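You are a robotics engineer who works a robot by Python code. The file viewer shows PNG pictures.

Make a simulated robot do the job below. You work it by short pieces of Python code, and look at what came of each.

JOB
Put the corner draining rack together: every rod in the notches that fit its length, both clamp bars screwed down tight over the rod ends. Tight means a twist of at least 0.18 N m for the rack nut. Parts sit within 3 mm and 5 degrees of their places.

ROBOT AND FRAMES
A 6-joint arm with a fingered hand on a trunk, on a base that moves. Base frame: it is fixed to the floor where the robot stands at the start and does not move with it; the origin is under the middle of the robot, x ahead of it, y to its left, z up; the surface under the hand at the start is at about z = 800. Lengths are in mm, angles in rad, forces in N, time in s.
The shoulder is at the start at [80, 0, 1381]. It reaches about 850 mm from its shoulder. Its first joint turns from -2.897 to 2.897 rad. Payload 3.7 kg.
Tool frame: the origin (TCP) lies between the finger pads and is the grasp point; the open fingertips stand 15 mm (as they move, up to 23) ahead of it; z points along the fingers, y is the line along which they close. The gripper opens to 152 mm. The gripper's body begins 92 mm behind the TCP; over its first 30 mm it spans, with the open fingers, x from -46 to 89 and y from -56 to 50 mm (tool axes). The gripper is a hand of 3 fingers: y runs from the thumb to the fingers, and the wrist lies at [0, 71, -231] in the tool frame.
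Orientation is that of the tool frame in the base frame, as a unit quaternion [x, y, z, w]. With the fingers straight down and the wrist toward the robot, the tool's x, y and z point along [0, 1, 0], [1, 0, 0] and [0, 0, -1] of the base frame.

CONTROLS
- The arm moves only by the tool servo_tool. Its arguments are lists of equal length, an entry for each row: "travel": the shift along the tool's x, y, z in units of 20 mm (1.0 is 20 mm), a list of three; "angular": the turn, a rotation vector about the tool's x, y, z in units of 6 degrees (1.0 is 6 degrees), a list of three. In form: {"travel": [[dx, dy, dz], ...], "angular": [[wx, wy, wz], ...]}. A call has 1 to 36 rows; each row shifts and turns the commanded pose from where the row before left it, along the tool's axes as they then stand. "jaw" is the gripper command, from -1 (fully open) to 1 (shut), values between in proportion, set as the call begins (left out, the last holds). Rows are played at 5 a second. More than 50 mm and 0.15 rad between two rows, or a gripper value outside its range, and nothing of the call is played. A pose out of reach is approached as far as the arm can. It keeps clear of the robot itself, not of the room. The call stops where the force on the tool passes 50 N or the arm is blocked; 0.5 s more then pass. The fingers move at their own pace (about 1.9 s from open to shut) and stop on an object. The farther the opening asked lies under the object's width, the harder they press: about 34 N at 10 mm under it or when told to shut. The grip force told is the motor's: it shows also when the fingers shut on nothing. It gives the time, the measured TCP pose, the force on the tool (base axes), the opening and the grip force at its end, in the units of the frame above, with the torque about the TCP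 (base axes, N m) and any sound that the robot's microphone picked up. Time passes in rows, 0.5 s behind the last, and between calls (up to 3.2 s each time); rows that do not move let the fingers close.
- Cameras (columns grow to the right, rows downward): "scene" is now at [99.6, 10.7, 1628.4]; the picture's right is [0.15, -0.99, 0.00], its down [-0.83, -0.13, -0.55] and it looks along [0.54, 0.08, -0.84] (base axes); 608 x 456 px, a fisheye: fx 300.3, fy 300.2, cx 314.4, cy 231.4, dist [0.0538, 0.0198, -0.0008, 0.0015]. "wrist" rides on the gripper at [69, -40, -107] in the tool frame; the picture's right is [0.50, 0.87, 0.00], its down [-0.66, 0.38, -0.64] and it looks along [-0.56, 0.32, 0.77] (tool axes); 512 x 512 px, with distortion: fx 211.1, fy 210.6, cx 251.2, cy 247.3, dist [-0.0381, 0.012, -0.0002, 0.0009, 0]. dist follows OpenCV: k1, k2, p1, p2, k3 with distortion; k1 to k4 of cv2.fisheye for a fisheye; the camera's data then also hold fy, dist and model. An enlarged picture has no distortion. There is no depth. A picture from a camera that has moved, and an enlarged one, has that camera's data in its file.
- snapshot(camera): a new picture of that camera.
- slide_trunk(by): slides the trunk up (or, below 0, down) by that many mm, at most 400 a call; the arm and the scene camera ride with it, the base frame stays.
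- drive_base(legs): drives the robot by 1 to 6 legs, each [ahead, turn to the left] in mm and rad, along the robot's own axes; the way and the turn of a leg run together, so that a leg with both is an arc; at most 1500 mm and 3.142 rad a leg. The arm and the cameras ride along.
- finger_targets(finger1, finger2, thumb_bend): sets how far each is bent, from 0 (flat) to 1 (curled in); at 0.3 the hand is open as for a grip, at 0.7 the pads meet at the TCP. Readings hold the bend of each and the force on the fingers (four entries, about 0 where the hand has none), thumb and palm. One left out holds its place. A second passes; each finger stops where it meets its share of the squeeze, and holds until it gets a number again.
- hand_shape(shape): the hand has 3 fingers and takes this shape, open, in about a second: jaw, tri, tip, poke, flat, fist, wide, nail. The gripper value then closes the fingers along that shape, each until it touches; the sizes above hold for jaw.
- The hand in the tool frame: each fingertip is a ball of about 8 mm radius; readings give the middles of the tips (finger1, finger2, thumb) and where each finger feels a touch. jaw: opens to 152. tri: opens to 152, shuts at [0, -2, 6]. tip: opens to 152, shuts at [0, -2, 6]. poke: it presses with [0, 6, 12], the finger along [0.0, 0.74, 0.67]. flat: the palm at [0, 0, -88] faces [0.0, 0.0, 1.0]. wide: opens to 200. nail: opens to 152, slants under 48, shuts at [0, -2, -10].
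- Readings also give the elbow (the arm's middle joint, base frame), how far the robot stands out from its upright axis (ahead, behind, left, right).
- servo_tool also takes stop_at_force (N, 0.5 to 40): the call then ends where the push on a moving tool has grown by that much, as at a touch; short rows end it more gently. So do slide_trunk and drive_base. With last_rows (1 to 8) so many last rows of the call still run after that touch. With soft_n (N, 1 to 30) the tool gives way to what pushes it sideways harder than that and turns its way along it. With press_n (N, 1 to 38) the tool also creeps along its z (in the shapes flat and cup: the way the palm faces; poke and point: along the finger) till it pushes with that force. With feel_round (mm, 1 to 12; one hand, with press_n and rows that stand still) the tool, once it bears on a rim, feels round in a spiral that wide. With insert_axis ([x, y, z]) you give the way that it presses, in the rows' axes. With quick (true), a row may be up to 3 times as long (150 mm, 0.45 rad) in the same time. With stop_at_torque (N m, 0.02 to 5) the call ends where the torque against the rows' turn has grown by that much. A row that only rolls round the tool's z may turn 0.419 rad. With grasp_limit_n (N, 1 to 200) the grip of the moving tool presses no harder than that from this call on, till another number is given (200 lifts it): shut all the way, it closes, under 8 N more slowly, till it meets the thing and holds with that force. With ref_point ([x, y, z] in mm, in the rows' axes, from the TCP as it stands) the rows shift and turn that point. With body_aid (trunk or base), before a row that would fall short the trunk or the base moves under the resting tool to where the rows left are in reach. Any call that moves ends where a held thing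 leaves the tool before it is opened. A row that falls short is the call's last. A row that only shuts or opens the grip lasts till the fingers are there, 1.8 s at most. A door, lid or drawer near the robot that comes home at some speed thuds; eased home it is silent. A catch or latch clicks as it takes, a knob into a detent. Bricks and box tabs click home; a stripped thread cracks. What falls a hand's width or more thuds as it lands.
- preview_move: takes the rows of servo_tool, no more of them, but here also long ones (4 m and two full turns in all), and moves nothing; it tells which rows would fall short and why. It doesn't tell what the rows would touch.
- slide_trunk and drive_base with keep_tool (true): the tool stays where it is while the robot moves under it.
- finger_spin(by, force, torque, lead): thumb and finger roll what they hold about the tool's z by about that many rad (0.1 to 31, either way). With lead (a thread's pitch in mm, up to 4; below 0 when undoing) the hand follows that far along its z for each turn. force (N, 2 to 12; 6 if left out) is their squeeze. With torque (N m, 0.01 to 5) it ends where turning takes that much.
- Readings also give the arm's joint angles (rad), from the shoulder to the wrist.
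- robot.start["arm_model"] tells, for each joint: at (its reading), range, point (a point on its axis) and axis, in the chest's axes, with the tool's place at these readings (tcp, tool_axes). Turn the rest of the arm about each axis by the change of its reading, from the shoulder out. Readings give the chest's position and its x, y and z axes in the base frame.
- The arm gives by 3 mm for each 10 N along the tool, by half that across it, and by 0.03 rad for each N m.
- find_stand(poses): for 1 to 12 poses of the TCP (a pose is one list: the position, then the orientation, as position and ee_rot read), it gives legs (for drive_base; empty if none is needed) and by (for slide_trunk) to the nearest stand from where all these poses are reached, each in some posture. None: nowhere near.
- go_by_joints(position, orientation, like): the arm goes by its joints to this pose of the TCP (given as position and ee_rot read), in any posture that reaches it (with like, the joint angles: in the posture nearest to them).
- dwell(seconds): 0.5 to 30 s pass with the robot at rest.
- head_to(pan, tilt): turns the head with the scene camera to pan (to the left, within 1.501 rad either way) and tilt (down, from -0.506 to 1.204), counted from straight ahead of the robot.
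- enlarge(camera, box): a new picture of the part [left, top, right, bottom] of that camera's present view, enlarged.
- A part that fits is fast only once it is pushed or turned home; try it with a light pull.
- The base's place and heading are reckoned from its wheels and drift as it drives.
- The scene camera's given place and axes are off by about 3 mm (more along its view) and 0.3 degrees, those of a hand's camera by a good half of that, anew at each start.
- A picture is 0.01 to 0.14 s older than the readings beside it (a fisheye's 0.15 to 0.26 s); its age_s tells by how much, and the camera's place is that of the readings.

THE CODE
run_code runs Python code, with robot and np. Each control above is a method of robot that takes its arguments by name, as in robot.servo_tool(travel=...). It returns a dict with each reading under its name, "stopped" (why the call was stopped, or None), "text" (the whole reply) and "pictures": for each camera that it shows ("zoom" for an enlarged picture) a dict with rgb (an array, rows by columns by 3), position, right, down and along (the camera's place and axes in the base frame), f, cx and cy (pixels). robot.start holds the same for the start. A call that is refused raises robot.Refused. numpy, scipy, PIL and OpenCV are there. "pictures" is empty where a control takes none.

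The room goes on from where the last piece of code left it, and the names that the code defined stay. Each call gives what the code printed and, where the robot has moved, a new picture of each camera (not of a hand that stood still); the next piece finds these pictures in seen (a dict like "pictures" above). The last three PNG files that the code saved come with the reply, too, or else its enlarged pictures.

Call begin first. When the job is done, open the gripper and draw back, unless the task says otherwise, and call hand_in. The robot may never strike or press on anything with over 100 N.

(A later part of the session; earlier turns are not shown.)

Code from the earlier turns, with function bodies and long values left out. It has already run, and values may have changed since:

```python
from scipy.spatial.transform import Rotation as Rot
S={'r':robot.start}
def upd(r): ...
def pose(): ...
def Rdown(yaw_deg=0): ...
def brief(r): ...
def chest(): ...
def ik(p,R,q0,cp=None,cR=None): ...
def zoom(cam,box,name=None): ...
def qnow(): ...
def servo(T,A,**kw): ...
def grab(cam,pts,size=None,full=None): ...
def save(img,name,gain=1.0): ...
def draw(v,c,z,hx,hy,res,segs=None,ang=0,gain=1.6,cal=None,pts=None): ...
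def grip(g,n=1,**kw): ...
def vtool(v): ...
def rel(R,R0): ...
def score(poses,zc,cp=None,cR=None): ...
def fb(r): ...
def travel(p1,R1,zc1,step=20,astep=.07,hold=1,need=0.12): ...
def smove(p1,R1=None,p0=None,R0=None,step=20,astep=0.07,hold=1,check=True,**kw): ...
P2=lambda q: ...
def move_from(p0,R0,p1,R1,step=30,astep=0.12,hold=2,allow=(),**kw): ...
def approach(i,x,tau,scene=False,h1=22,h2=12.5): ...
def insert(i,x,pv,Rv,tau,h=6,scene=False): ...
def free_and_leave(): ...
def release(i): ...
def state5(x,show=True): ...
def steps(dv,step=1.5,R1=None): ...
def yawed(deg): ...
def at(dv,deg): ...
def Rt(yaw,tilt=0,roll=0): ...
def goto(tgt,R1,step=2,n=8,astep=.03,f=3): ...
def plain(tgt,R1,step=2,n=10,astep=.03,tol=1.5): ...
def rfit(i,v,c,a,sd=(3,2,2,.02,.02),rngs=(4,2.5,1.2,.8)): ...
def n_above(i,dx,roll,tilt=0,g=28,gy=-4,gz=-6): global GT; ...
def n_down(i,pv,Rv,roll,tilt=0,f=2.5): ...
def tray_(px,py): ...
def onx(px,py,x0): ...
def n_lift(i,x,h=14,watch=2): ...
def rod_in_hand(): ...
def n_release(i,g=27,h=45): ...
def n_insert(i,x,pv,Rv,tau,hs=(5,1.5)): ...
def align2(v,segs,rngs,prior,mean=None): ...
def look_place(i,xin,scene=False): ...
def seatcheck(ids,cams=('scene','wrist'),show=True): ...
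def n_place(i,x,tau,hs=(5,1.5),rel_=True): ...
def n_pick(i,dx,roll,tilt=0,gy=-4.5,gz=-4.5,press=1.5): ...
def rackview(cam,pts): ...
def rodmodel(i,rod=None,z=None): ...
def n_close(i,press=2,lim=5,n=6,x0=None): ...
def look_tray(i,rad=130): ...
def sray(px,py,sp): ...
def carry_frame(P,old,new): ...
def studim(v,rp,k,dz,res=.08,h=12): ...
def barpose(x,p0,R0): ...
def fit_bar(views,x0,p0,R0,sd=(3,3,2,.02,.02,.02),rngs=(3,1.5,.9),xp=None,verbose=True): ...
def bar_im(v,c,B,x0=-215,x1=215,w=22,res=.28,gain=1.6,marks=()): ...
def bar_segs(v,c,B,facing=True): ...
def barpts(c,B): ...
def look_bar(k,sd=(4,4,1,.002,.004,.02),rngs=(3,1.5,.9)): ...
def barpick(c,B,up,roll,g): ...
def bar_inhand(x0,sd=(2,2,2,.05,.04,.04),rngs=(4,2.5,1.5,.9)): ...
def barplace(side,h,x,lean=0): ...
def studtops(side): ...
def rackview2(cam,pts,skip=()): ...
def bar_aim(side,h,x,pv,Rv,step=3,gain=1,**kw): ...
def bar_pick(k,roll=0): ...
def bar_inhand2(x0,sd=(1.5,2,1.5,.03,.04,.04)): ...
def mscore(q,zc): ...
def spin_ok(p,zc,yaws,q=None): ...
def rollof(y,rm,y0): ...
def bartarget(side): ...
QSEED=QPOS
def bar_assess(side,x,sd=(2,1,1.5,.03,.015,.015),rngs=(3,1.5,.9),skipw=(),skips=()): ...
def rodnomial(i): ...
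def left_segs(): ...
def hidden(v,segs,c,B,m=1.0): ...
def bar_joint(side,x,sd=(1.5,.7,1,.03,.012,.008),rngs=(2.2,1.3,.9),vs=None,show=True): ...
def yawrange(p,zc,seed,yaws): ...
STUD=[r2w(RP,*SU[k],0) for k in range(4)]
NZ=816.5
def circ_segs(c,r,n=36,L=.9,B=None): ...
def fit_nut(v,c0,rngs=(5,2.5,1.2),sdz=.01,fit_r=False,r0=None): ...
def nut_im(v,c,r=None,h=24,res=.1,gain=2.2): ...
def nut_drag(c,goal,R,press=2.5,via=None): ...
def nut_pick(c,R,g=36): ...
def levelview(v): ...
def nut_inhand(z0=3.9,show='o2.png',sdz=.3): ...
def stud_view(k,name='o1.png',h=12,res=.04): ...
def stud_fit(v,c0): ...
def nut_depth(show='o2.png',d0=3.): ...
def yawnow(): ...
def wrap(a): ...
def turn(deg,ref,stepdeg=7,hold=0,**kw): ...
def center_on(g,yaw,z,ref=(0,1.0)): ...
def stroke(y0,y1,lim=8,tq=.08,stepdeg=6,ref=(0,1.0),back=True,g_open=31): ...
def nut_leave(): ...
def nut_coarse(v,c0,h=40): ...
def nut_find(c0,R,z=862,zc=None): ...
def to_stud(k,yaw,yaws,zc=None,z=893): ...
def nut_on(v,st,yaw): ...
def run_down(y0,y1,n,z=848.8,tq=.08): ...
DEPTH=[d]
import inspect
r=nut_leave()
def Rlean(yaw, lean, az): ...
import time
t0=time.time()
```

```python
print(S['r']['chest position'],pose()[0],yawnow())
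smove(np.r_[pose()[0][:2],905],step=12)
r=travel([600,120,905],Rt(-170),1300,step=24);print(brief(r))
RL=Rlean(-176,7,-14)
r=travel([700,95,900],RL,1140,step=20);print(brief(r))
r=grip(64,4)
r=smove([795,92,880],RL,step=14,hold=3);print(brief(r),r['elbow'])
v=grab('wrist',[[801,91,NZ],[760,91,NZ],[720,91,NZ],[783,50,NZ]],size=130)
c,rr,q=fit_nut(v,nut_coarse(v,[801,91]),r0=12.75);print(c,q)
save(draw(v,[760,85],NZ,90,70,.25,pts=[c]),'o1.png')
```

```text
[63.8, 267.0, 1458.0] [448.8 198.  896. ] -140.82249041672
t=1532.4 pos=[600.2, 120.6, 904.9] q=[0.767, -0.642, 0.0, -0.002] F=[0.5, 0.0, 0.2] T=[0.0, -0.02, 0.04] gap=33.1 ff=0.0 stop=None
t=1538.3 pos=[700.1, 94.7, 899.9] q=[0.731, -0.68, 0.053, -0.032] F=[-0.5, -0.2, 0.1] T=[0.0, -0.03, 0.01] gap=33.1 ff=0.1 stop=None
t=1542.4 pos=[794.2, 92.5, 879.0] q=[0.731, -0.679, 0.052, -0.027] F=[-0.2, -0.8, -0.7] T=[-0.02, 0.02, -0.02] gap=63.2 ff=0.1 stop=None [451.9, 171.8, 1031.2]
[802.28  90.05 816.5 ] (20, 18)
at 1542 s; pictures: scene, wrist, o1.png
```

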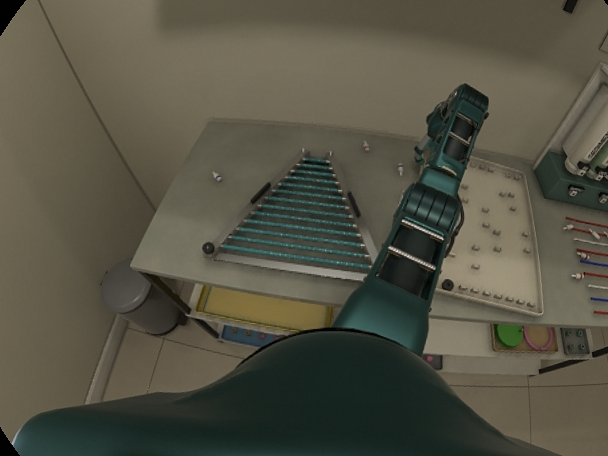

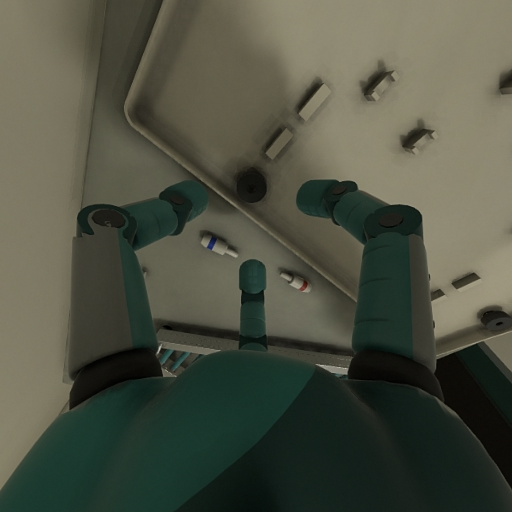

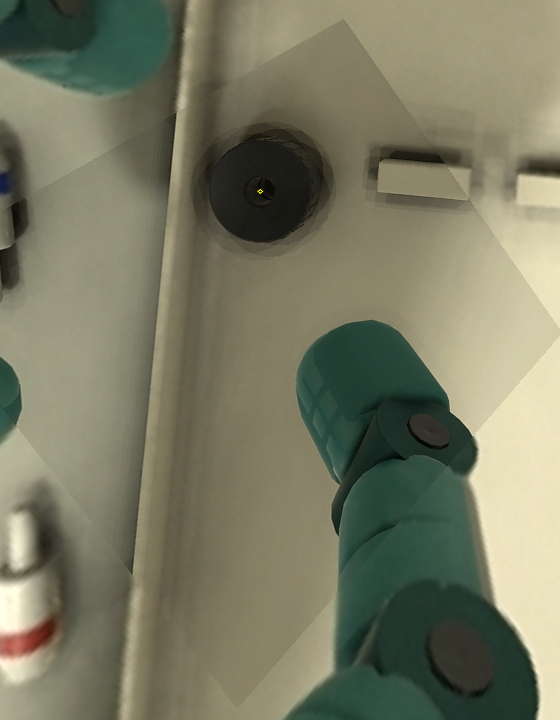

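```python
r=nut_drag(c+[2.5,0,0],[655,70],RL,via=[[760,84]]);print(brief(r))
r=grip(64,4);p0,R0=pose();r=smove(np.r_[p0[:2],875],RL,step=8,hold=2)
v=grab('wrist',[[660,72,NZ]],size=130)
c3,rr,q=fit_nut(v,nut_coarse(v,[665,72]),r0=12.75);print(c3,q)
save(draw(v,[680,70],NZ,90,70,.25,pts=[c3]),'o1.png')
```

```text
[[7.8, 5.7, 5.9], [-8.4, 4.7, 6.7], [0.0, -10.4, 5.7]]
STOP stopped in row 6: the force on the tool changed by as much as was aske [805.8, 90.0, 836.0]
touch [805.8, 90.0, 836.0] gap=3.2 ff=0.0 F=[-0.2, -0.4, 0.5] fingers=[0.0, 0.3, 0.1, 0.1, 0.0, 0.1] tips=[[7.8, 5.7, 5.9], [-8.4, 4.7, 6.7], [0.0, -10.4, 5.7]] touch=[None, [-5.9, 7.7, 16.2], None]
None [683.6, 71.5, 820.1] gap=3.2 ff=0.0 F=[1.0, -0.1, 3.9] fingers=[1.6, 3.2, 0.0, 0.1, 0.0, 0.1] tips=[[7.8, 5.7, 5.9], [-8.7, 4.3, 5.8], [0.7, -11.1, 6.5]] touch=[[4.0, 8.0, 13.2], [-3.0, 8.0, 15.2], None]
None [658.2, 67.9, 820.4] gap=5.7 ff=0.1 F=[1.3, 1.3, 3.8] fingers=[0.6, 3.4, 0.1, 0.0, 0.0, 0.0] tips=[[9.2, 5.1, 6.0], [-9.7, 5.3, 6.2], [0.7, -11.1, 6.5]] touch=[[6.5, 9.0, 15.6], [-6.4, 9.5, 14.6], None]
t=1560.0 pos=[656.5, 67.7, 848.7] q=[0.728, -0.682, 0.054, -0.03] F=[-0.7, -0.1, 0.1] T=[-0.03, 0.01, -0.01] gap=4.2 ff=0.1 stop=None
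[664.52  74.17 816.5 ] (0, 0)
at 1563 s; pictures: scene, wrist, o1.png
```

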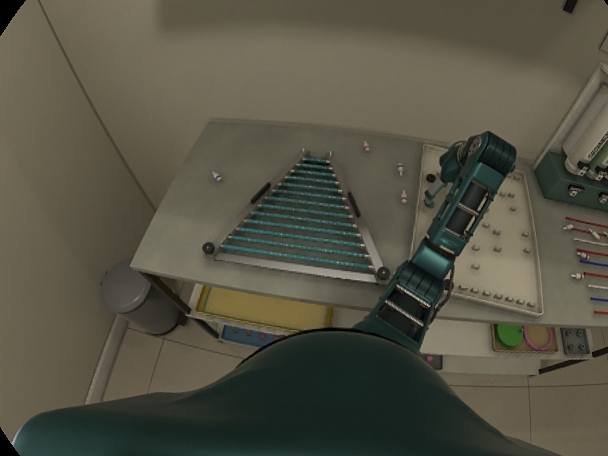

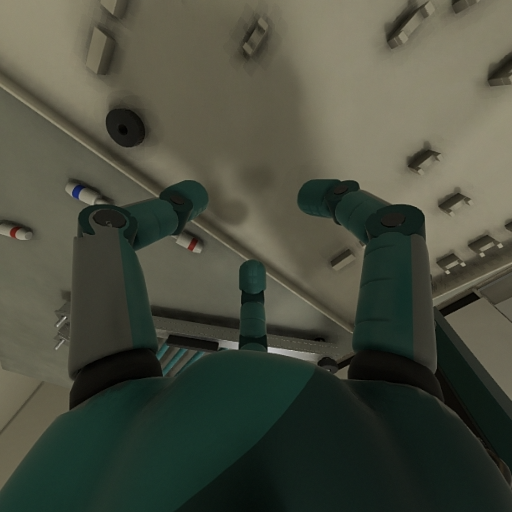

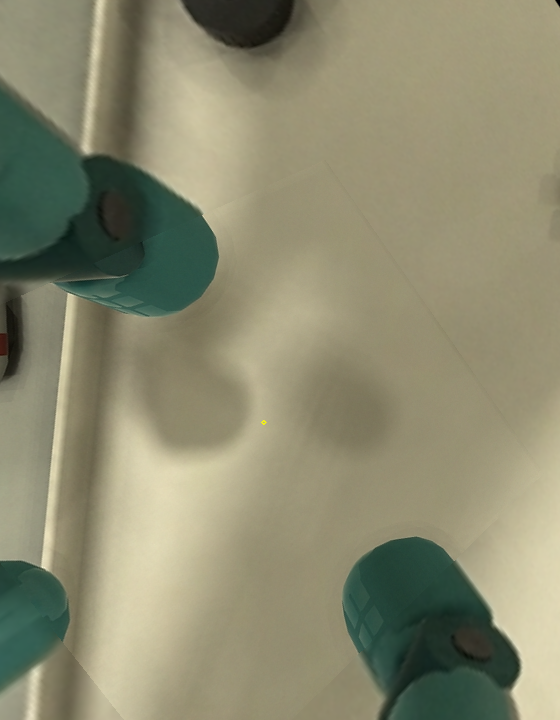

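```python
for yaw in (-185,-180,-175,-170):
    R=Rt(yaw);print(yaw,[round(float(score([(np.array([772,80,822.]),R),(np.array([772,80,870.]),R),(np.array([680,75,822.]),R)],z)),2) for z in (1100,1120,1140,1180)])
R=Rt(-178)
r=smove([760,80,875],R,step=12,hold=3);print(brief(r),S['r']['chest position'])
v=grab('wrist',[[772,80,NZ]],size=130)
c3,rr,q=fit_nut(v,nut_coarse(v,[772,80]),r0=12.75);print(c3,q)
save(draw(v,[760,85],NZ,90,70,.25,pts=[c3]),'o1.png')
```

```text
-185 [0.28, 0.28, 0.29, 0.27]
-180 [0.36, 0.37, 0.34, 0.25]
-175 [0.37, 0.35, 0.32, 0.19]
-170 [0.34, 0.32, 0.28, -0.01]
t=1566.4 pos=[759.3, 81.7, 874.5] q=[0.722, -0.692, 0.002, 0.001] F=[0.2, 0.5, -0.1] T=[0.02, 0.02, -0.03] gap=63.7 ff=0.1 stop=None [62.4, 265.5, 1138.8]
[773.49  82.85 816.5 ] (20, 19)
at 1566 s; pictures: scene, wrist, o1.png
```

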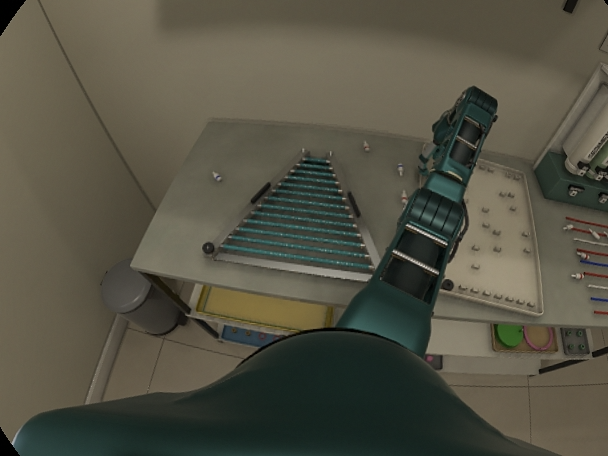

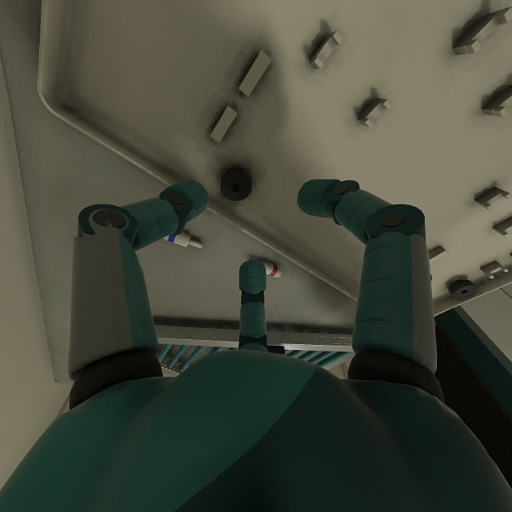

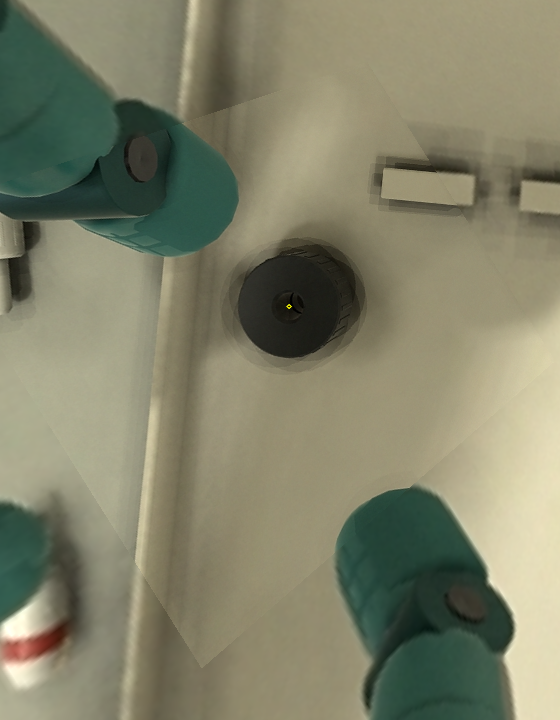

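```python
r=nut_drag(c3,[715,72],R);print(brief(r))
r=grip(64,4);p0,R0=pose();r=smove(np.r_[p0[:2],872],R,step=8,hold=2)
v=grab('wrist',[[725,75,NZ]],size=130)
c3,rr,q=fit_nut(v,nut_coarse(v,[730,72]),r0=12.75);print(c3,q)
save(draw(v,[730,75],NZ,90,70,.25,pts=[c3]),'o1.png')
```

```text
[[8.4, 5.3, 5.6], [-8.6, 5.7, 5.9], [-0.4, -11.4, 5.7]]
STOP stopped in row 6: the force on the tool changed by as much as was aske [773.7, 80.6, 834.9]
touch [773.7, 80.6, 834.9] gap=4.6 ff=0.1 F=[-1.3, -0.1, 0.1] fingers=[0.1, 0.1, 0.0, 0.0, 0.0, 0.0] tips=[[7.7, 5.1, 5.4], [-8.6, 5.7, 5.9], [-0.4, -11.4, 5.7]] touch=None
None [714.4, 70.3, 834.6] gap=5.1 ff=0.0 F=[0.9, 0.4, 2.4] fingers=[0.0, 0.0, 0.0, 0.0, 3.0, 0.1] tips=[[9.1, 4.8, 6.2], [-8.6, 5.7, 5.9], [0.1, -8.9, 5.8]] touch=[None, None, [2.8, -12.0, 16.0]]
t=1578.4 pos=[715.0, 71.1, 863.2] q=[0.718, -0.697, -0.001, -0.002] F=[0.2, -0.1, 0.3] T=[-0.02, 0.03, 0.05] gap=5.0 ff=0.0 stop=None
[722.64  74.65 816.5 ] (20, 18)
at 1581 s; pictures: scene, wrist, o1.png
```

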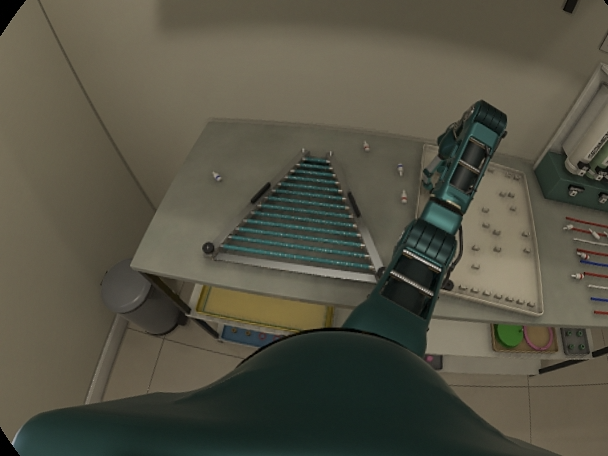

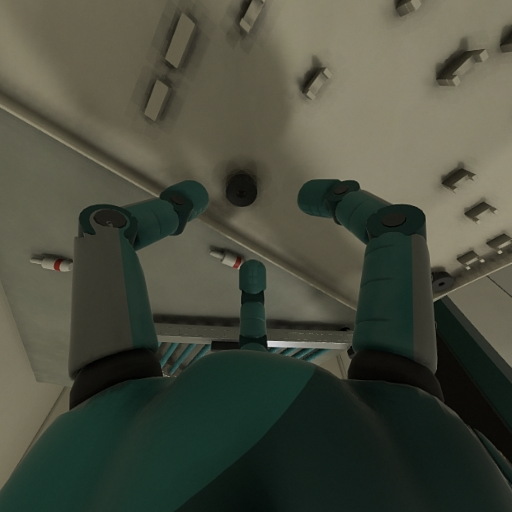

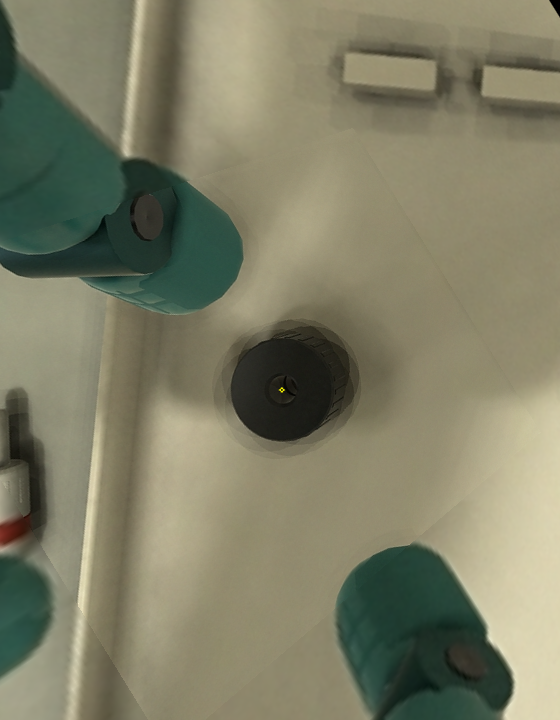

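```python
cp,cR=chest();print(cp,qnow())
def RV(yaw,lean,ymid,az):
    # lean fixed in the hand: at yaw ymid the fingers lean toward azimuth az
    return Rot.from_euler('z',yaw-ymid,degrees=True).as_matrix()@Rlean(ymid,lean,az)
for k,az in ((1,9),(0,15)):
  for lean in (0,2,3.5,5):
    out=[]
    for zc in (1100,1130,1160,1190):
        q=np.array(QSEED);ok=[]
        for y in range(195,290,3):
            q1,e=ik(np.r_[STUD[k][:2],849.],RV(y,lean,240,az),q,np.r_[cp[:2],zc],cR)
            if e<2e-3:
                q=q1
                if mscore(q,zc)>.12: ok.append(y)
        out.append((ok[0],ok[-1]) if ok else None)
    print(k,lean,out)
```

```text
[  62.4  265.5 1138.8] [ 0.43  0.99  0.    1.19  0.26 -1.52  2.81]
1 0 [(201, 243), (201, 240), (198, 237), (198, 234)]
1 2 [(201, 249), (201, 249), (201, 246), (198, 240)]
1 3.5 [(201, 255), (201, 252), (201, 249), (198, 246)]
1 5 [(201, 258), (201, 258), (201, 255), (198, 249)]
0 0 [(207, 237), (207, 234), (207, 231), (204, 225)]
0 2 [(207, 246), (207, 243), (207, 240), (204, 234)]
0 3.5 [(207, 249), (207, 249), (207, 246), (204, 240)]
0 5 [(207, 255), (207, 252), (207, 252), (207, 246)]
at 1581 s; pictures: none, as the robot has not moved
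```

```python
R=Rt(-172)
r=nut_pick(c3,R)
x=nut_inhand(z0=3.0,show='o1.png');gN=x[:3].copy();print(gN)
```

```text
nut [723.26  75.97 816.5 ] (19, 19) in tool [ 1.06 -1.53 28.55]
STOP stopped in row 7: the force on the tool changed by as much as was aske [723.2, 75.3, 820.0]
down [723.2, 75.3, 820.0] gap=36.4 ff=0.0 F=[-0.5, 0.2, -0.2] fingers=[0.0, 0.3, 0.0, 0.0, 0.0, 0.0] tips=[[23.1, 13.5, 5.6], [-23.9, 12.6, 5.2], [0.3, -26.4, 6.1]] touch=[None, [-23.2, 12.1, 15.8], None]
shut [723.3, 75.2, 819.9] gap=23.5 ff=7.9 F=[-0.16, 0.09, 0.63] fingers=[6.8, 7.0, 0.1, 0.0, 6.5, 0.0] tips=[[15.8, 9.2, 6.3], [-16.4, 8.6, 6.9], [0.2, -19.2, 4.5]] touch=[[11.9, 5.3, 5.7], [-11.5, 6.9, 6.2], [-1.0, -12.5, 4.7]]
up [722.5, 73.8, 845.5] gap=23.5 ff=8.2 F=[0.01, 0.19, -0.24] fingers=[6.8, 7.0, 0.1, 0.1, 6.6, 0.0] tips=[[15.8, 9.2, 6.3], [-16.4, 8.6, 6.9], [0.2, -19.2, 4.5]] touch=[[11.8, 5.4, 6.0], [-11.0, 6.8, 6.2], [-1.5, -12.8, 5.3]]
nut in hand [-0.54  1.    3.01] [-0.91  2.02] 30 23
[-0.54  1.    3.01]
at 1591 s; pictures: scene, wrist, o2.png, o3.png, o1.png
```

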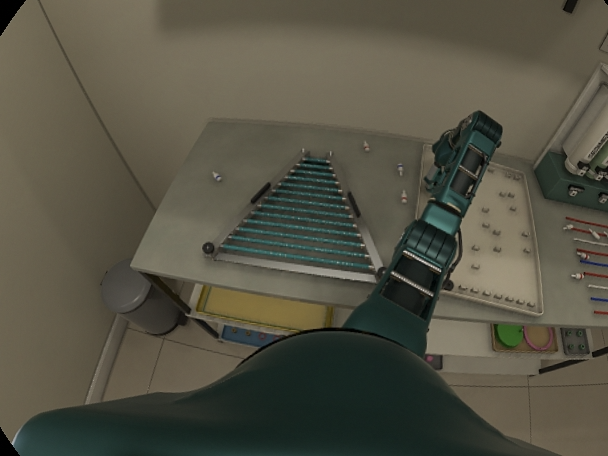

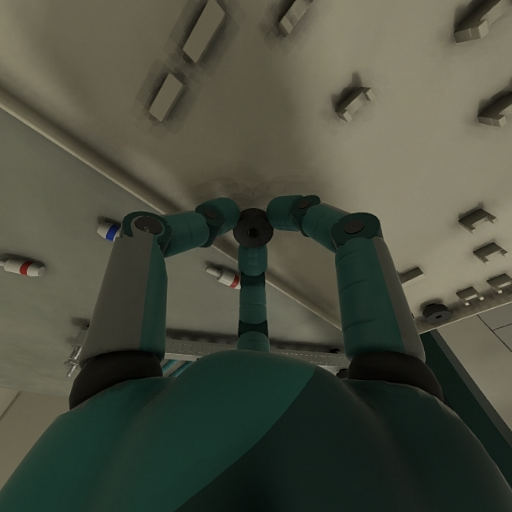

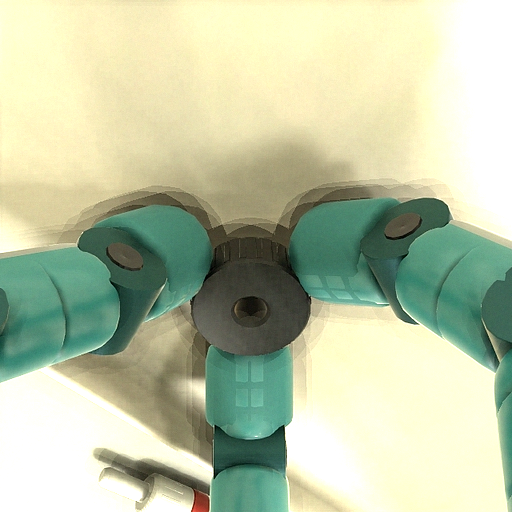

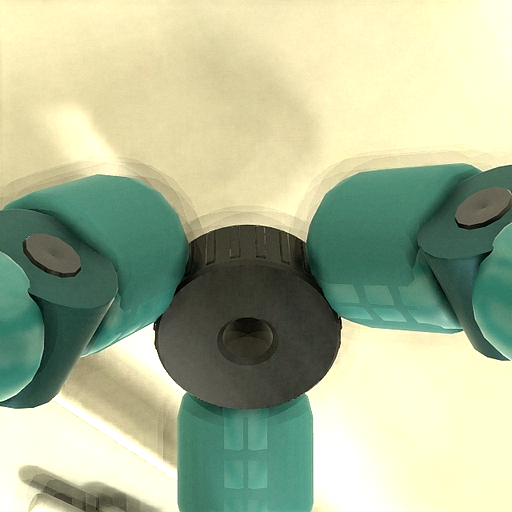

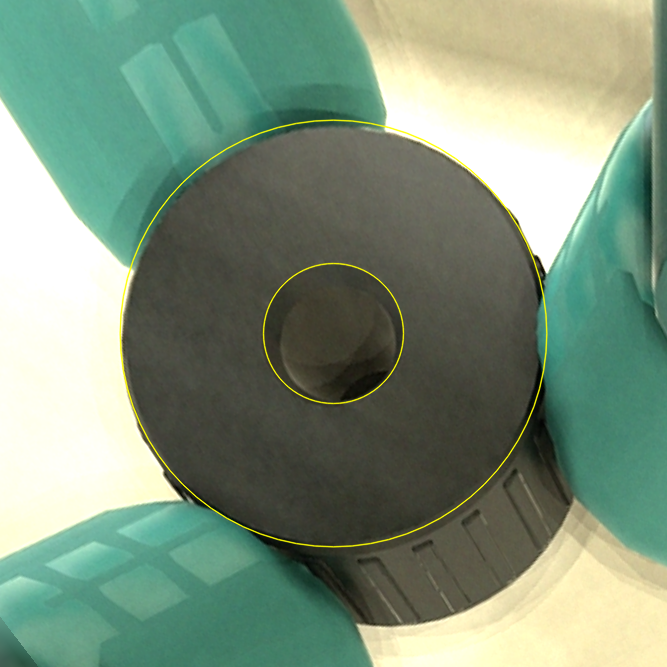

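```python
smove(np.r_[pose()[0][:2],900],step=12)
r=travel([740,260,900],Rt(208),1120,step=22);print(brief(r))
v,cs=to_stud(0,220,[210,232],zc=1110,z=890);print(cs)
```

```text
t=1597.8 pos=[739.1, 261.4, 899.4] q=[0.857, -0.516, -0.001, 0.0] F=[-0.2, 0.5, -0.7] T=[0.02, -0.01, -0.01] gap=23.5 ff=7.8 stop=None
t=1604.5 pos=[775.0, 443.9, 889.8] q=[0.907, -0.42, 0.002, 0.001] F=[0.7, 0.0, 0.9] T=[0.01, -0.01, 0.01] gap=24.0 ff=7.8 stop=None [0.175, -0.349]
[775.44 444.26 843.41]
at 1605 s; pictures: scene, wrist, o1.png
```

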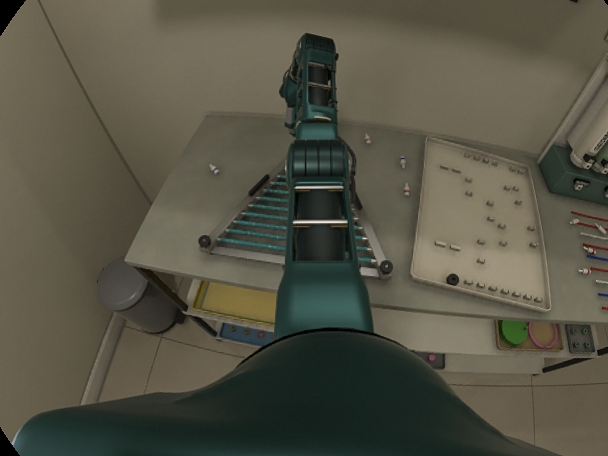

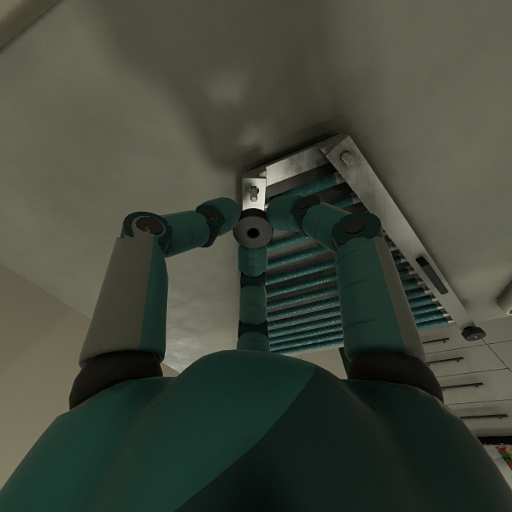

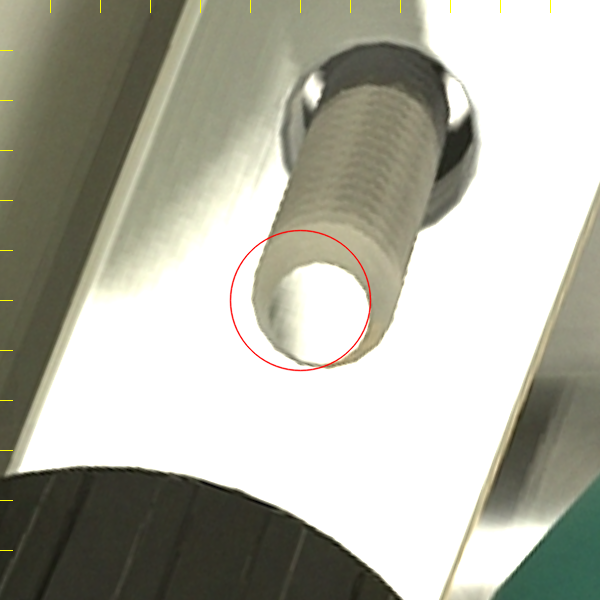

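```python
x=nut_inhand(z0=3.0,show=None);gN=x[:3].copy()
st=cs+[-.5,-.85,0]
r=nut_on(v,st,220);print(brief(r),fb(r))
```

```text
nut in hand [-0.72  1.1   3.02] [-0.04  1.99] 28 23
[776.25 443.57 869.02] [776.9, 441.7, 867.6]
STOP stopped in row 16: the force on the tool changed by as much as was ask [776.9, 440.6, 855.7]
[776.9, 440.6, 855.7] [1.6, 0.0, 0.1] gap=22.6 ff=7.9 F=[1.6, 0.0, 0.1] fingers=[6.5, 6.4, 0.1, 0.0, 7.0, 0.1] tips=[[16.0, 8.5, 5.6], [-16.4, 9.1, 5.9], [-0.1, -17.0, 6.0]] touch=[[11.7, 6.5, 6.0], [-11.6, 6.9, 6.1], [-1.2, -11.9, 5.8]]
Traceback (most recent call last):
  File "code205", line 3, in <module>
    r=nut_on(v,st,220);print(brief(r),fb(r))
  File "code192", line 6, in nut_on
    if r['position'][2]>853.5: raise Halt('stopped high')
                               ^^^^^^^^^^^^^^^^^^^^^^^^^^
Halt: stopped high
at 1610 s; pictures: scene, wrist, o3.png
```

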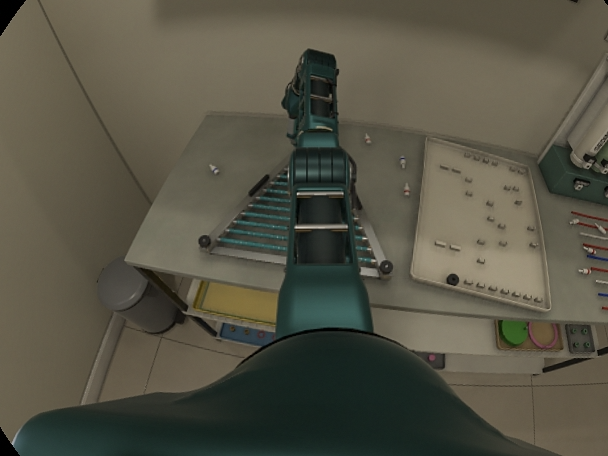

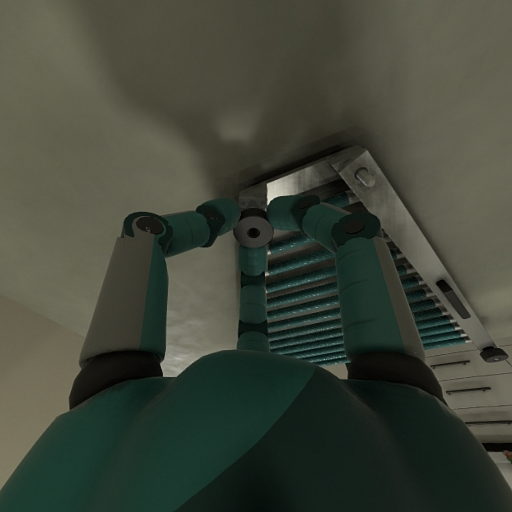

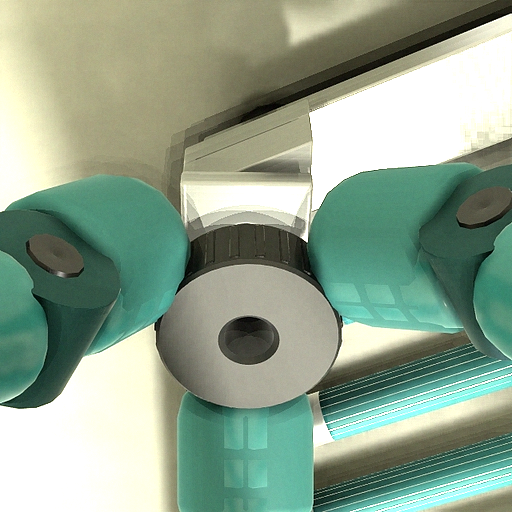

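```python
r=upd(robot.dwell(seconds=1));print(r['position'],r.get('mean force'),r['force'],r['ft_torque'],np.degrees(rel(pose()[1],Rt(220))) if False else rel(pose()[1],Rt(220)))
v2=grab('wrist',[cs+[0,0,-11],cs+[15,0,-11],cs+[0,-75,0]],size=80)
x=nut_inhand(z0=3.0,show=None);p,R=pose();print('nut world',p+R@x[:3],'stud',st, vtool(v2)[0])
a=draw(v,cs,832.4,30,30,.1,gain=1.2,pts=[np.r_[st[:2],832.4]]);b=draw(v2,cs,832.4,30,30,.1,gain=1.2,pts=[np.r_[st[:2],832.4]]);save(np.hstack([a,b]),'o1.png')
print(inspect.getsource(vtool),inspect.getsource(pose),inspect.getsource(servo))
```

```text
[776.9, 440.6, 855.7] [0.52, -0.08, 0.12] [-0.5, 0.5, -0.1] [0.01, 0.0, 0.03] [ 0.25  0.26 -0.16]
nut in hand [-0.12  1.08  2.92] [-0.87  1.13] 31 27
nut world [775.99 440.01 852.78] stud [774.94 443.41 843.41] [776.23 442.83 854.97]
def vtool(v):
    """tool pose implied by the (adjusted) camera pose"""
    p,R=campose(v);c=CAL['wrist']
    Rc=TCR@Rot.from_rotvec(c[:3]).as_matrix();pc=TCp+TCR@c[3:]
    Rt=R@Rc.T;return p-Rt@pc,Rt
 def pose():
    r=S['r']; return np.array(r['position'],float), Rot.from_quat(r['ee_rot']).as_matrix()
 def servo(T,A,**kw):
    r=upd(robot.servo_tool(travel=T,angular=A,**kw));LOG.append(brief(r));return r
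at 1611 s; pictures: scene, wrist, o1.png
```

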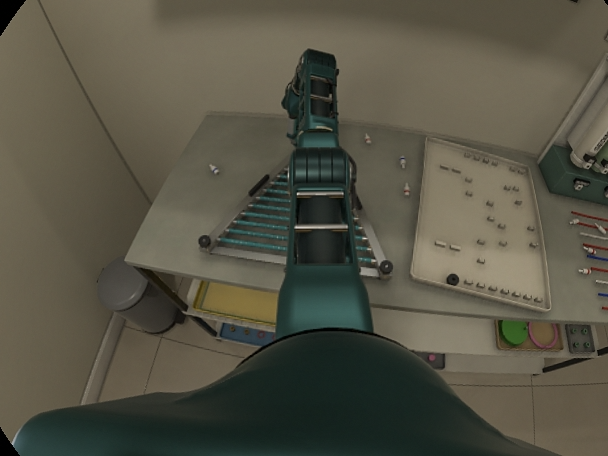

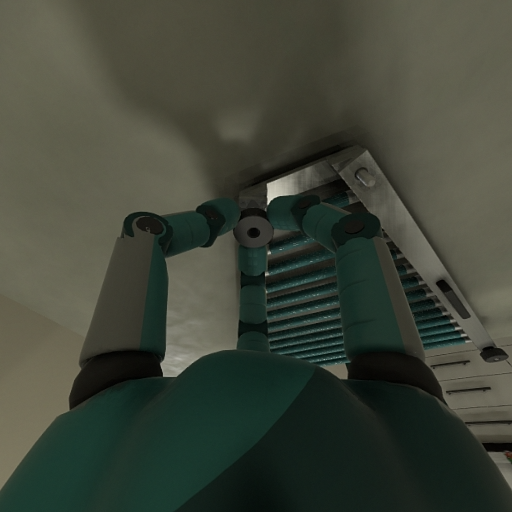

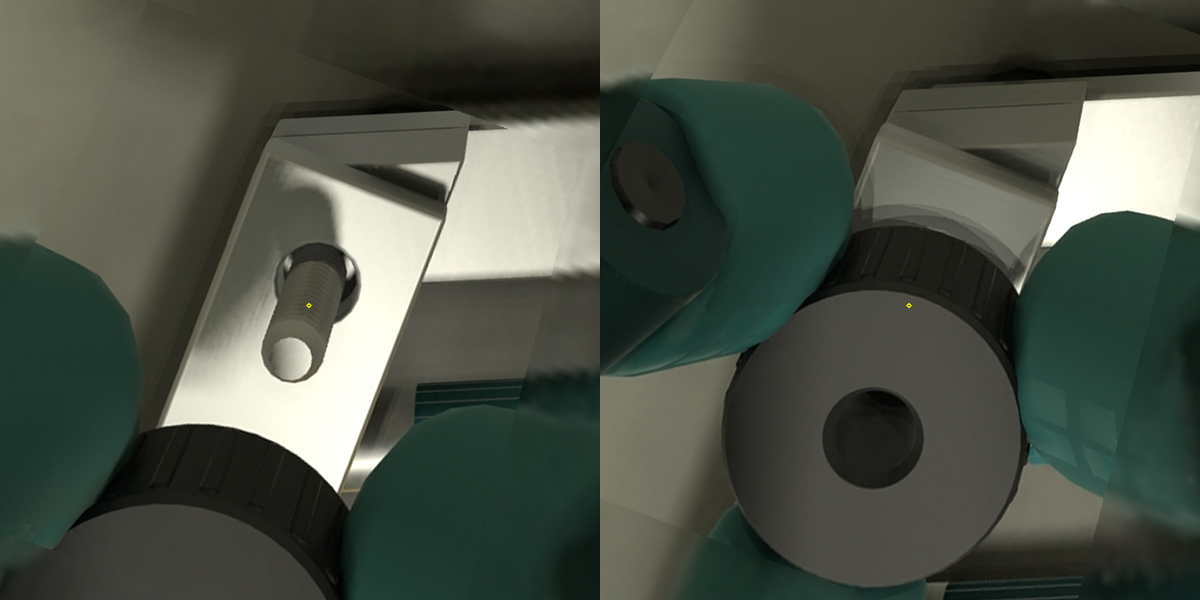

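```python
r=servo([[0,0,0]]*10,[[0,0,0]]*10,press_n=2.5);print(r['position'],r.get('mean force'),fb(r))
print(nut_depth('o1.png',d0=4))
```

```text
[777.4, 441.2, 851.4] [2.32, 0.52, 1.16] gap=22.9 ff=8.1 F=[2.32, 0.52, 1.16] fingers=[6.1, 5.6, 0.0, 0.1, 7.7, 0.0] tips=[[15.9, 8.6, 6.5], [-16.4, 9.1, 5.9], [-0.7, -18.6, 6.3]] touch=[[12.8, 6.7, 5.8], [-11.0, 6.8, 5.2], [-0.6, -13.2, 5.7]]
nut top centre in tool [-1.02  1.39  3.99] stud tip under top by 3.7 score 1.6
(np.float64(3.6999999999999726), array([-1.02,  1.39,  3.99]))
at 1614 s; pictures: scene, wrist, o1.png
```

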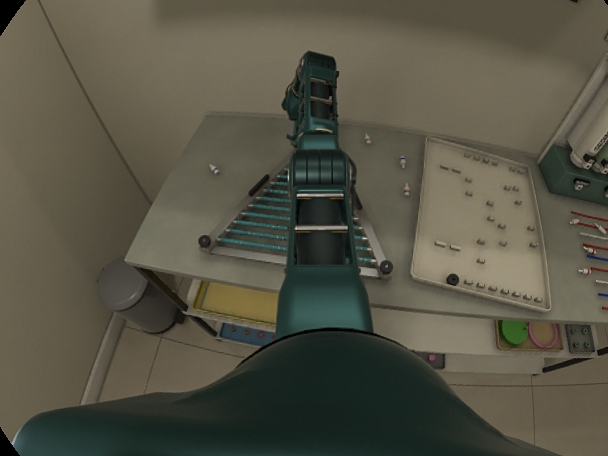

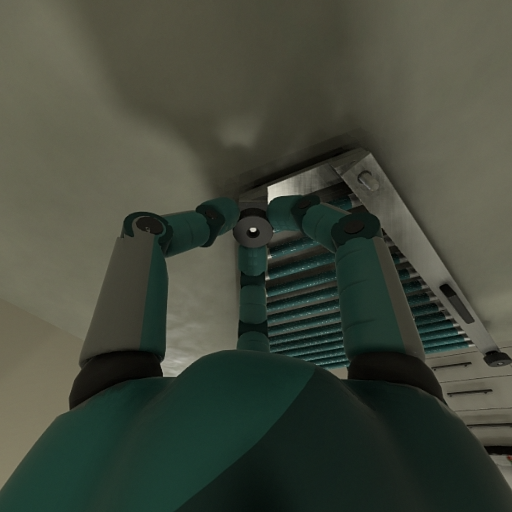

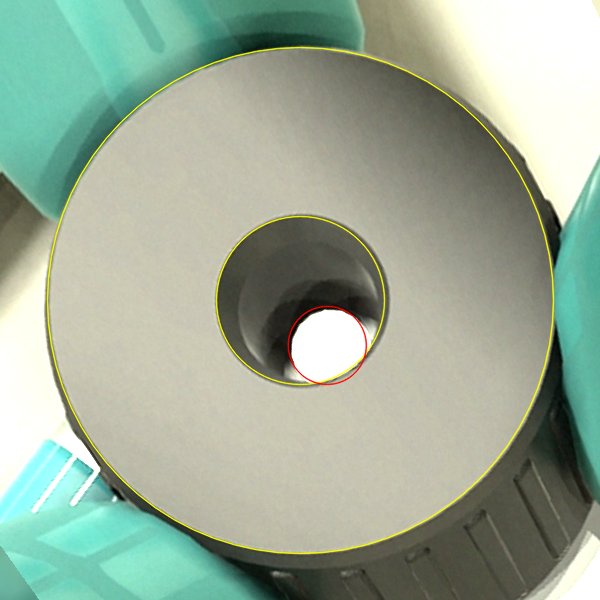

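```python
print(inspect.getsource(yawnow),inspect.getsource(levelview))
LEAN=[3.,15.]
def RS(yaw): return RV(yaw,LEAN[0],240,LEAN[1])
def turnv(deg,stepdeg=6,hold=0,ref=(0,1.,6.),**kw):
    ax=RS(240).T@[0,0,-1.];n=max(1,int(np.ceil(abs(deg)/stepdeg)));A=[(ax*deg/n/6).tolist()]*n+[[0,0,0]]*hold
    return servo([[0,0,0]]*len(A),A,ref_point=[float(a) for a in ref],**kw)
def center_v(g,yaw,z):
    p0,R0=pose();c=p0+R0@np.array([g[0]+.8,g[1]-.6,g[2]]);R=RS(yaw)
    return move_from(p0,R0,np.r_[c[:2]-(R@np.array([0,1.,6.]))[:2],z],R,step=5,astep=.14,hold=1)
def strokev(y0,y1,lim=8,tq=.08,stepdeg=6,back=True,g_open=31,nclose=3):
    r=servo([[0,0,0]]*nclose,[[0,0,0]]*nclose,jaw=1,grasp_limit_n=lim);ya=yawnow();T0=r['ft_torque'][2];F0=r.get('mean force',r['force'])
    gap=r['finger_gap'];ff=r['finger forces']
    r=turnv(wrap(ya-y1),stepdeg,stop_at_torque=tq);st=r['stopped'];yb=yawnow();T1=r['ft_torque'][2];F1=r['force']
    print(f"  t={r['clock']} gap {gap} f {ff[0]},{ff[1]},{ff[4]} F0 {np.round(F0,1)} turned {wrap(ya-yb):.0f} deg, Tz {T0}->{T1} F {F1} z {r['position'][2]}",'STOP '+st[:75] if st else '',[r[k] for k in r if 'out of reach' in k],r.get('sound',''))
    if st or not back: return r,wrap(ya-yb),True if st else False
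    r=grip(g_open,3);r=turnv(-wrap(y0-yawnow()),10,hold=1);return r,wrap(ya-yb),False
def run_downv(y0,y1,n,z=850,tq=.08):
    for k in range(n):
        r,a_,st=strokev(y0,y1,tq=tq)
        if st: return True
        if k%4==3 or abs(r['position'][2]-z)>1.8:
            d,g=nut_depth('o2.png',d0=DEPTH[0]);DEPTH[0]=d
            if np.hypot(g[0]+.8,g[1]-1.6)>1.3 or abs(S['r']['position'][2]-z)>1.3 or np.linalg.norm(rel(pose()[1],RS(yawnow())))>1.2: center_v(g,y0,z)
    return False
r=turn(11,(0,1.),5,stop_at_torque=.08);print(brief(r),yawnow())
r=grip(31,3);DEPTH=[3.7];d,g=nut_depth('o2.png',d0=3.7)
r=center_v(g,228,850.5);r=center_v(nut_depth(None,3.7)[1],245,850.5);print(brief(r),qnow(),yawnow())
print(run_downv(245,209,4,z=850.5))
```

```text
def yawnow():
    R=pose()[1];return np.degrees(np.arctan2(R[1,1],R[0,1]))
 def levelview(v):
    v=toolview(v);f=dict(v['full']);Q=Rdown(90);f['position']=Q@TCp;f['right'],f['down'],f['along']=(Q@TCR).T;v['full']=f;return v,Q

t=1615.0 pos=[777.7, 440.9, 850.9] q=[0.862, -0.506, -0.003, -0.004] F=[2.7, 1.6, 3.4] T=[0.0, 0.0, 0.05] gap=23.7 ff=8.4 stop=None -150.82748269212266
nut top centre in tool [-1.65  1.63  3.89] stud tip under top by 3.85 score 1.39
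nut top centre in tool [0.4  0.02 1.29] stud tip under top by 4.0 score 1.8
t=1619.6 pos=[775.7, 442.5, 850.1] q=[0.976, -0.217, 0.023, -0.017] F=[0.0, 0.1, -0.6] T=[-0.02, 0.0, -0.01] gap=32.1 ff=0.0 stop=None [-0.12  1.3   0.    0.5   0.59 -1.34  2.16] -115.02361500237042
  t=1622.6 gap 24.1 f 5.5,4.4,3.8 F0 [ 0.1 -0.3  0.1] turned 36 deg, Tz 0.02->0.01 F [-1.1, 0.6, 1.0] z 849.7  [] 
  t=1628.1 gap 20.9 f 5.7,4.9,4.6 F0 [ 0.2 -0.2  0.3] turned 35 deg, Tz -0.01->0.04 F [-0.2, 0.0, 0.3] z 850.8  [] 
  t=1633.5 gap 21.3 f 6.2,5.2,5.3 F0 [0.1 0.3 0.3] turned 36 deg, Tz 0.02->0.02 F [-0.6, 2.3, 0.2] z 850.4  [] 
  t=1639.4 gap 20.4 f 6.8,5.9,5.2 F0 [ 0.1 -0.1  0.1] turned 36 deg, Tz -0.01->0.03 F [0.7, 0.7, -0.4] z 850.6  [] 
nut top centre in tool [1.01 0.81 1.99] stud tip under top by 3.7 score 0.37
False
at 1643 s; pictures: scene, wrist, o2.png
```

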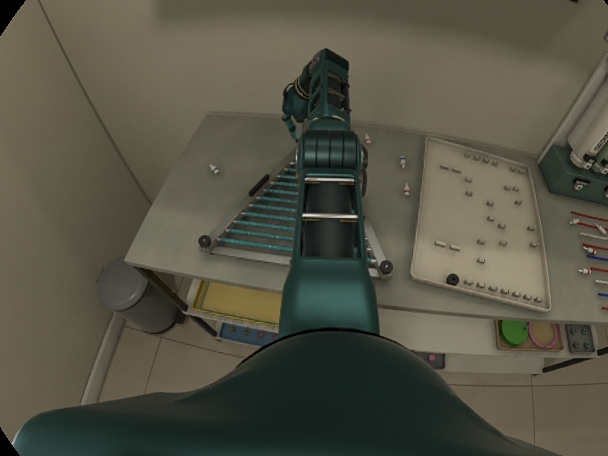

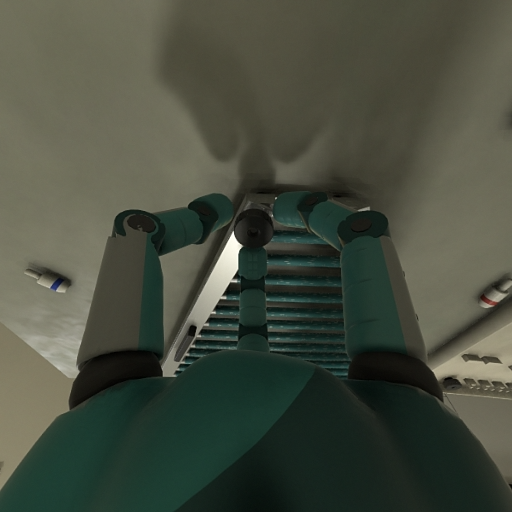

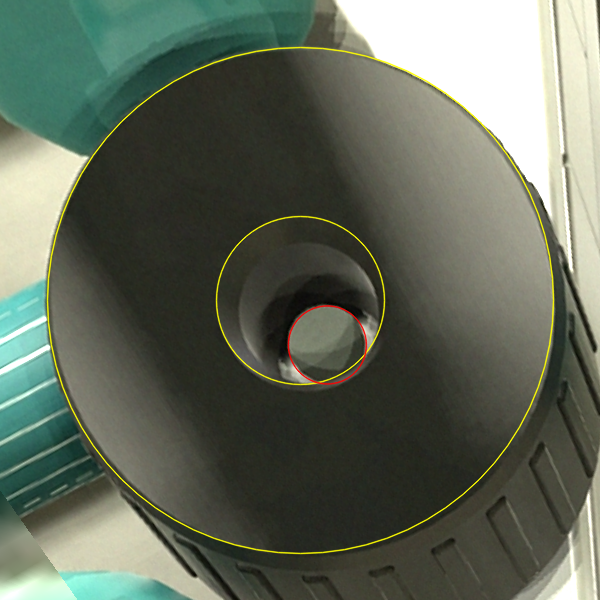

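```python
print(run_downv(246,209,16,z=850.3))
```

```text
t=1646.5 gap 21.2 f 5.9,6.4,4.7 F0 [-0.   0.2  0.1] turned 36 deg, Tz -0.01->0.06 F [-0.3, -0.8, 0.6] z 851.0  [] 
  t=1652.7 gap 22.6 f 5.2,5.2,3.8 F0 [-0.1 -0.4  0.2] turned 37 deg, Tz 0.0->0.05 F [0.0, -1.2, -0.4] z 851.6  [] 
  t=1658.7 gap 21.5 f 4.9,5.9,4.6 F0 [-0.5 -0.1  0.1] turned 37 deg, Tz 0.01->0.02 F [-2.5, -1.4, 0.6] z 851.1  [] 
  t=1665.0 gap 22.0 f 5.5,5.7,5.0 F0 [-0.1 -0.3  0. ] turned 37 deg, Tz 0.02->0.03 F [-3.2, -2.8, -0.3] z 851.2  [] 
nut top centre in tool [-1.37  2.55  4.49] stud tip under top by 2.95 score 0.57
  t=1671.8 gap 21.5 f 4.5,5.7,5.9 F0 [-0.4  0.3  0.3] turned 37 deg, Tz -0.04->-0.01 F [-0.1, -0.4, 0.4] z 850.4  [] 
  t=1677.4 gap 21.8 f 4.7,5.4,5.0 F0 [ 0.  -0.   0.3] turned 37 deg, Tz -0.01->0.04 F [0.3, -0.7, -0.5] z 850.1  [] 
  t=1683.4 gap 23.2 f 5.1,4.9,5.0 F0 [0.1 0.  0.2] turned 36 deg, Tz 0.01->0.03 F [-2.9, -0.1, -0.1] z 849.5  [] 
  t=1689.2 gap 21.1 f 5.9,6.1,4.4 F0 [0.2 0.  0.2] turned 37 deg, Tz -0.02->0.04 F [-0.3, -0.4, 0.2] z 850.1  [] 
nut top centre in tool [-2.41  1.33  5.54] stud tip under top by 3.05 score 0.7
  t=1695.4 gap 21.4 f 4.9,4.7,4.8 F0 [-0.2  0.3  0. ] turned 37 deg, Tz -0.01->0.04 F [-0.3, 1.6, 0.4] z 848.7  [] 
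  t=1701.1 gap 21.8 f 6.1,4.4,5.0 F0 [ 0.5 -0.   0.3] turned 36 deg, Tz 0.03->0.06 F [2.1, 1.3, -0.4] z 848.8  [] 
  t=1707.7 gap 22.4 f 7.6,6.6,6.7 F0 [ 0.1 -0.1  0.1] turned 37 deg, Tz 0.0->0.01 F [0.4, 2.2, 0.1] z 848.3  [] 
nut top centre in tool [1.52 0.56 1.04] stud tip under top by 2.2 score 0.63
  t=1715.0 gap 22.0 f 6.0,5.5,3.8 F0 [-0.  -0.8  0.1] turned 37 deg, Tz -0.02->0.0 F [-3.3, -2.3, 0.2] z 851.6  [] 
nut top centre in tool [-1.22  2.35  5.99] stud tip under top by 2.45 score 0.69
  t=1722.6 gap 22.1 f 4.2,5.7,4.7 F0 [-0.4  0.1 -0. ] turned 37 deg, Tz -0.01->0.03 F [-2.9, 0.7, -0.5] z 850.6  [] 
  t=1728.2 gap 21.7 f 5.6,4.4,5.1 F0 [0.3 0.2 0.4] turned 37 deg, Tz -0.01->0.0 F [-1.7, -0.4, 0.3] z 850.0  [] 
  t=1733.7 gap 21.2 f 7.4,6.8,6.6 F0 [ 0.4 -0.1 -0. ] turned 37 deg, Tz -0.02->0.01 F [-0.4, 0.4, 0.3] z 849.8  [] 
  t=1740.4 gap 22.6 f 7.7,7.1,5.8 F0 [ 0.1 -0.6  0.1] turned 36 deg, Tz -0.01->0.03 F [-1.6, -0.8, -0.4] z 849.7  [] 
nut top centre in tool [-0.95  0.78  3.94] stud tip under top by 2.0 score 0.71
False
at 1744 s; pictures: scene, wrist, o2.png
```

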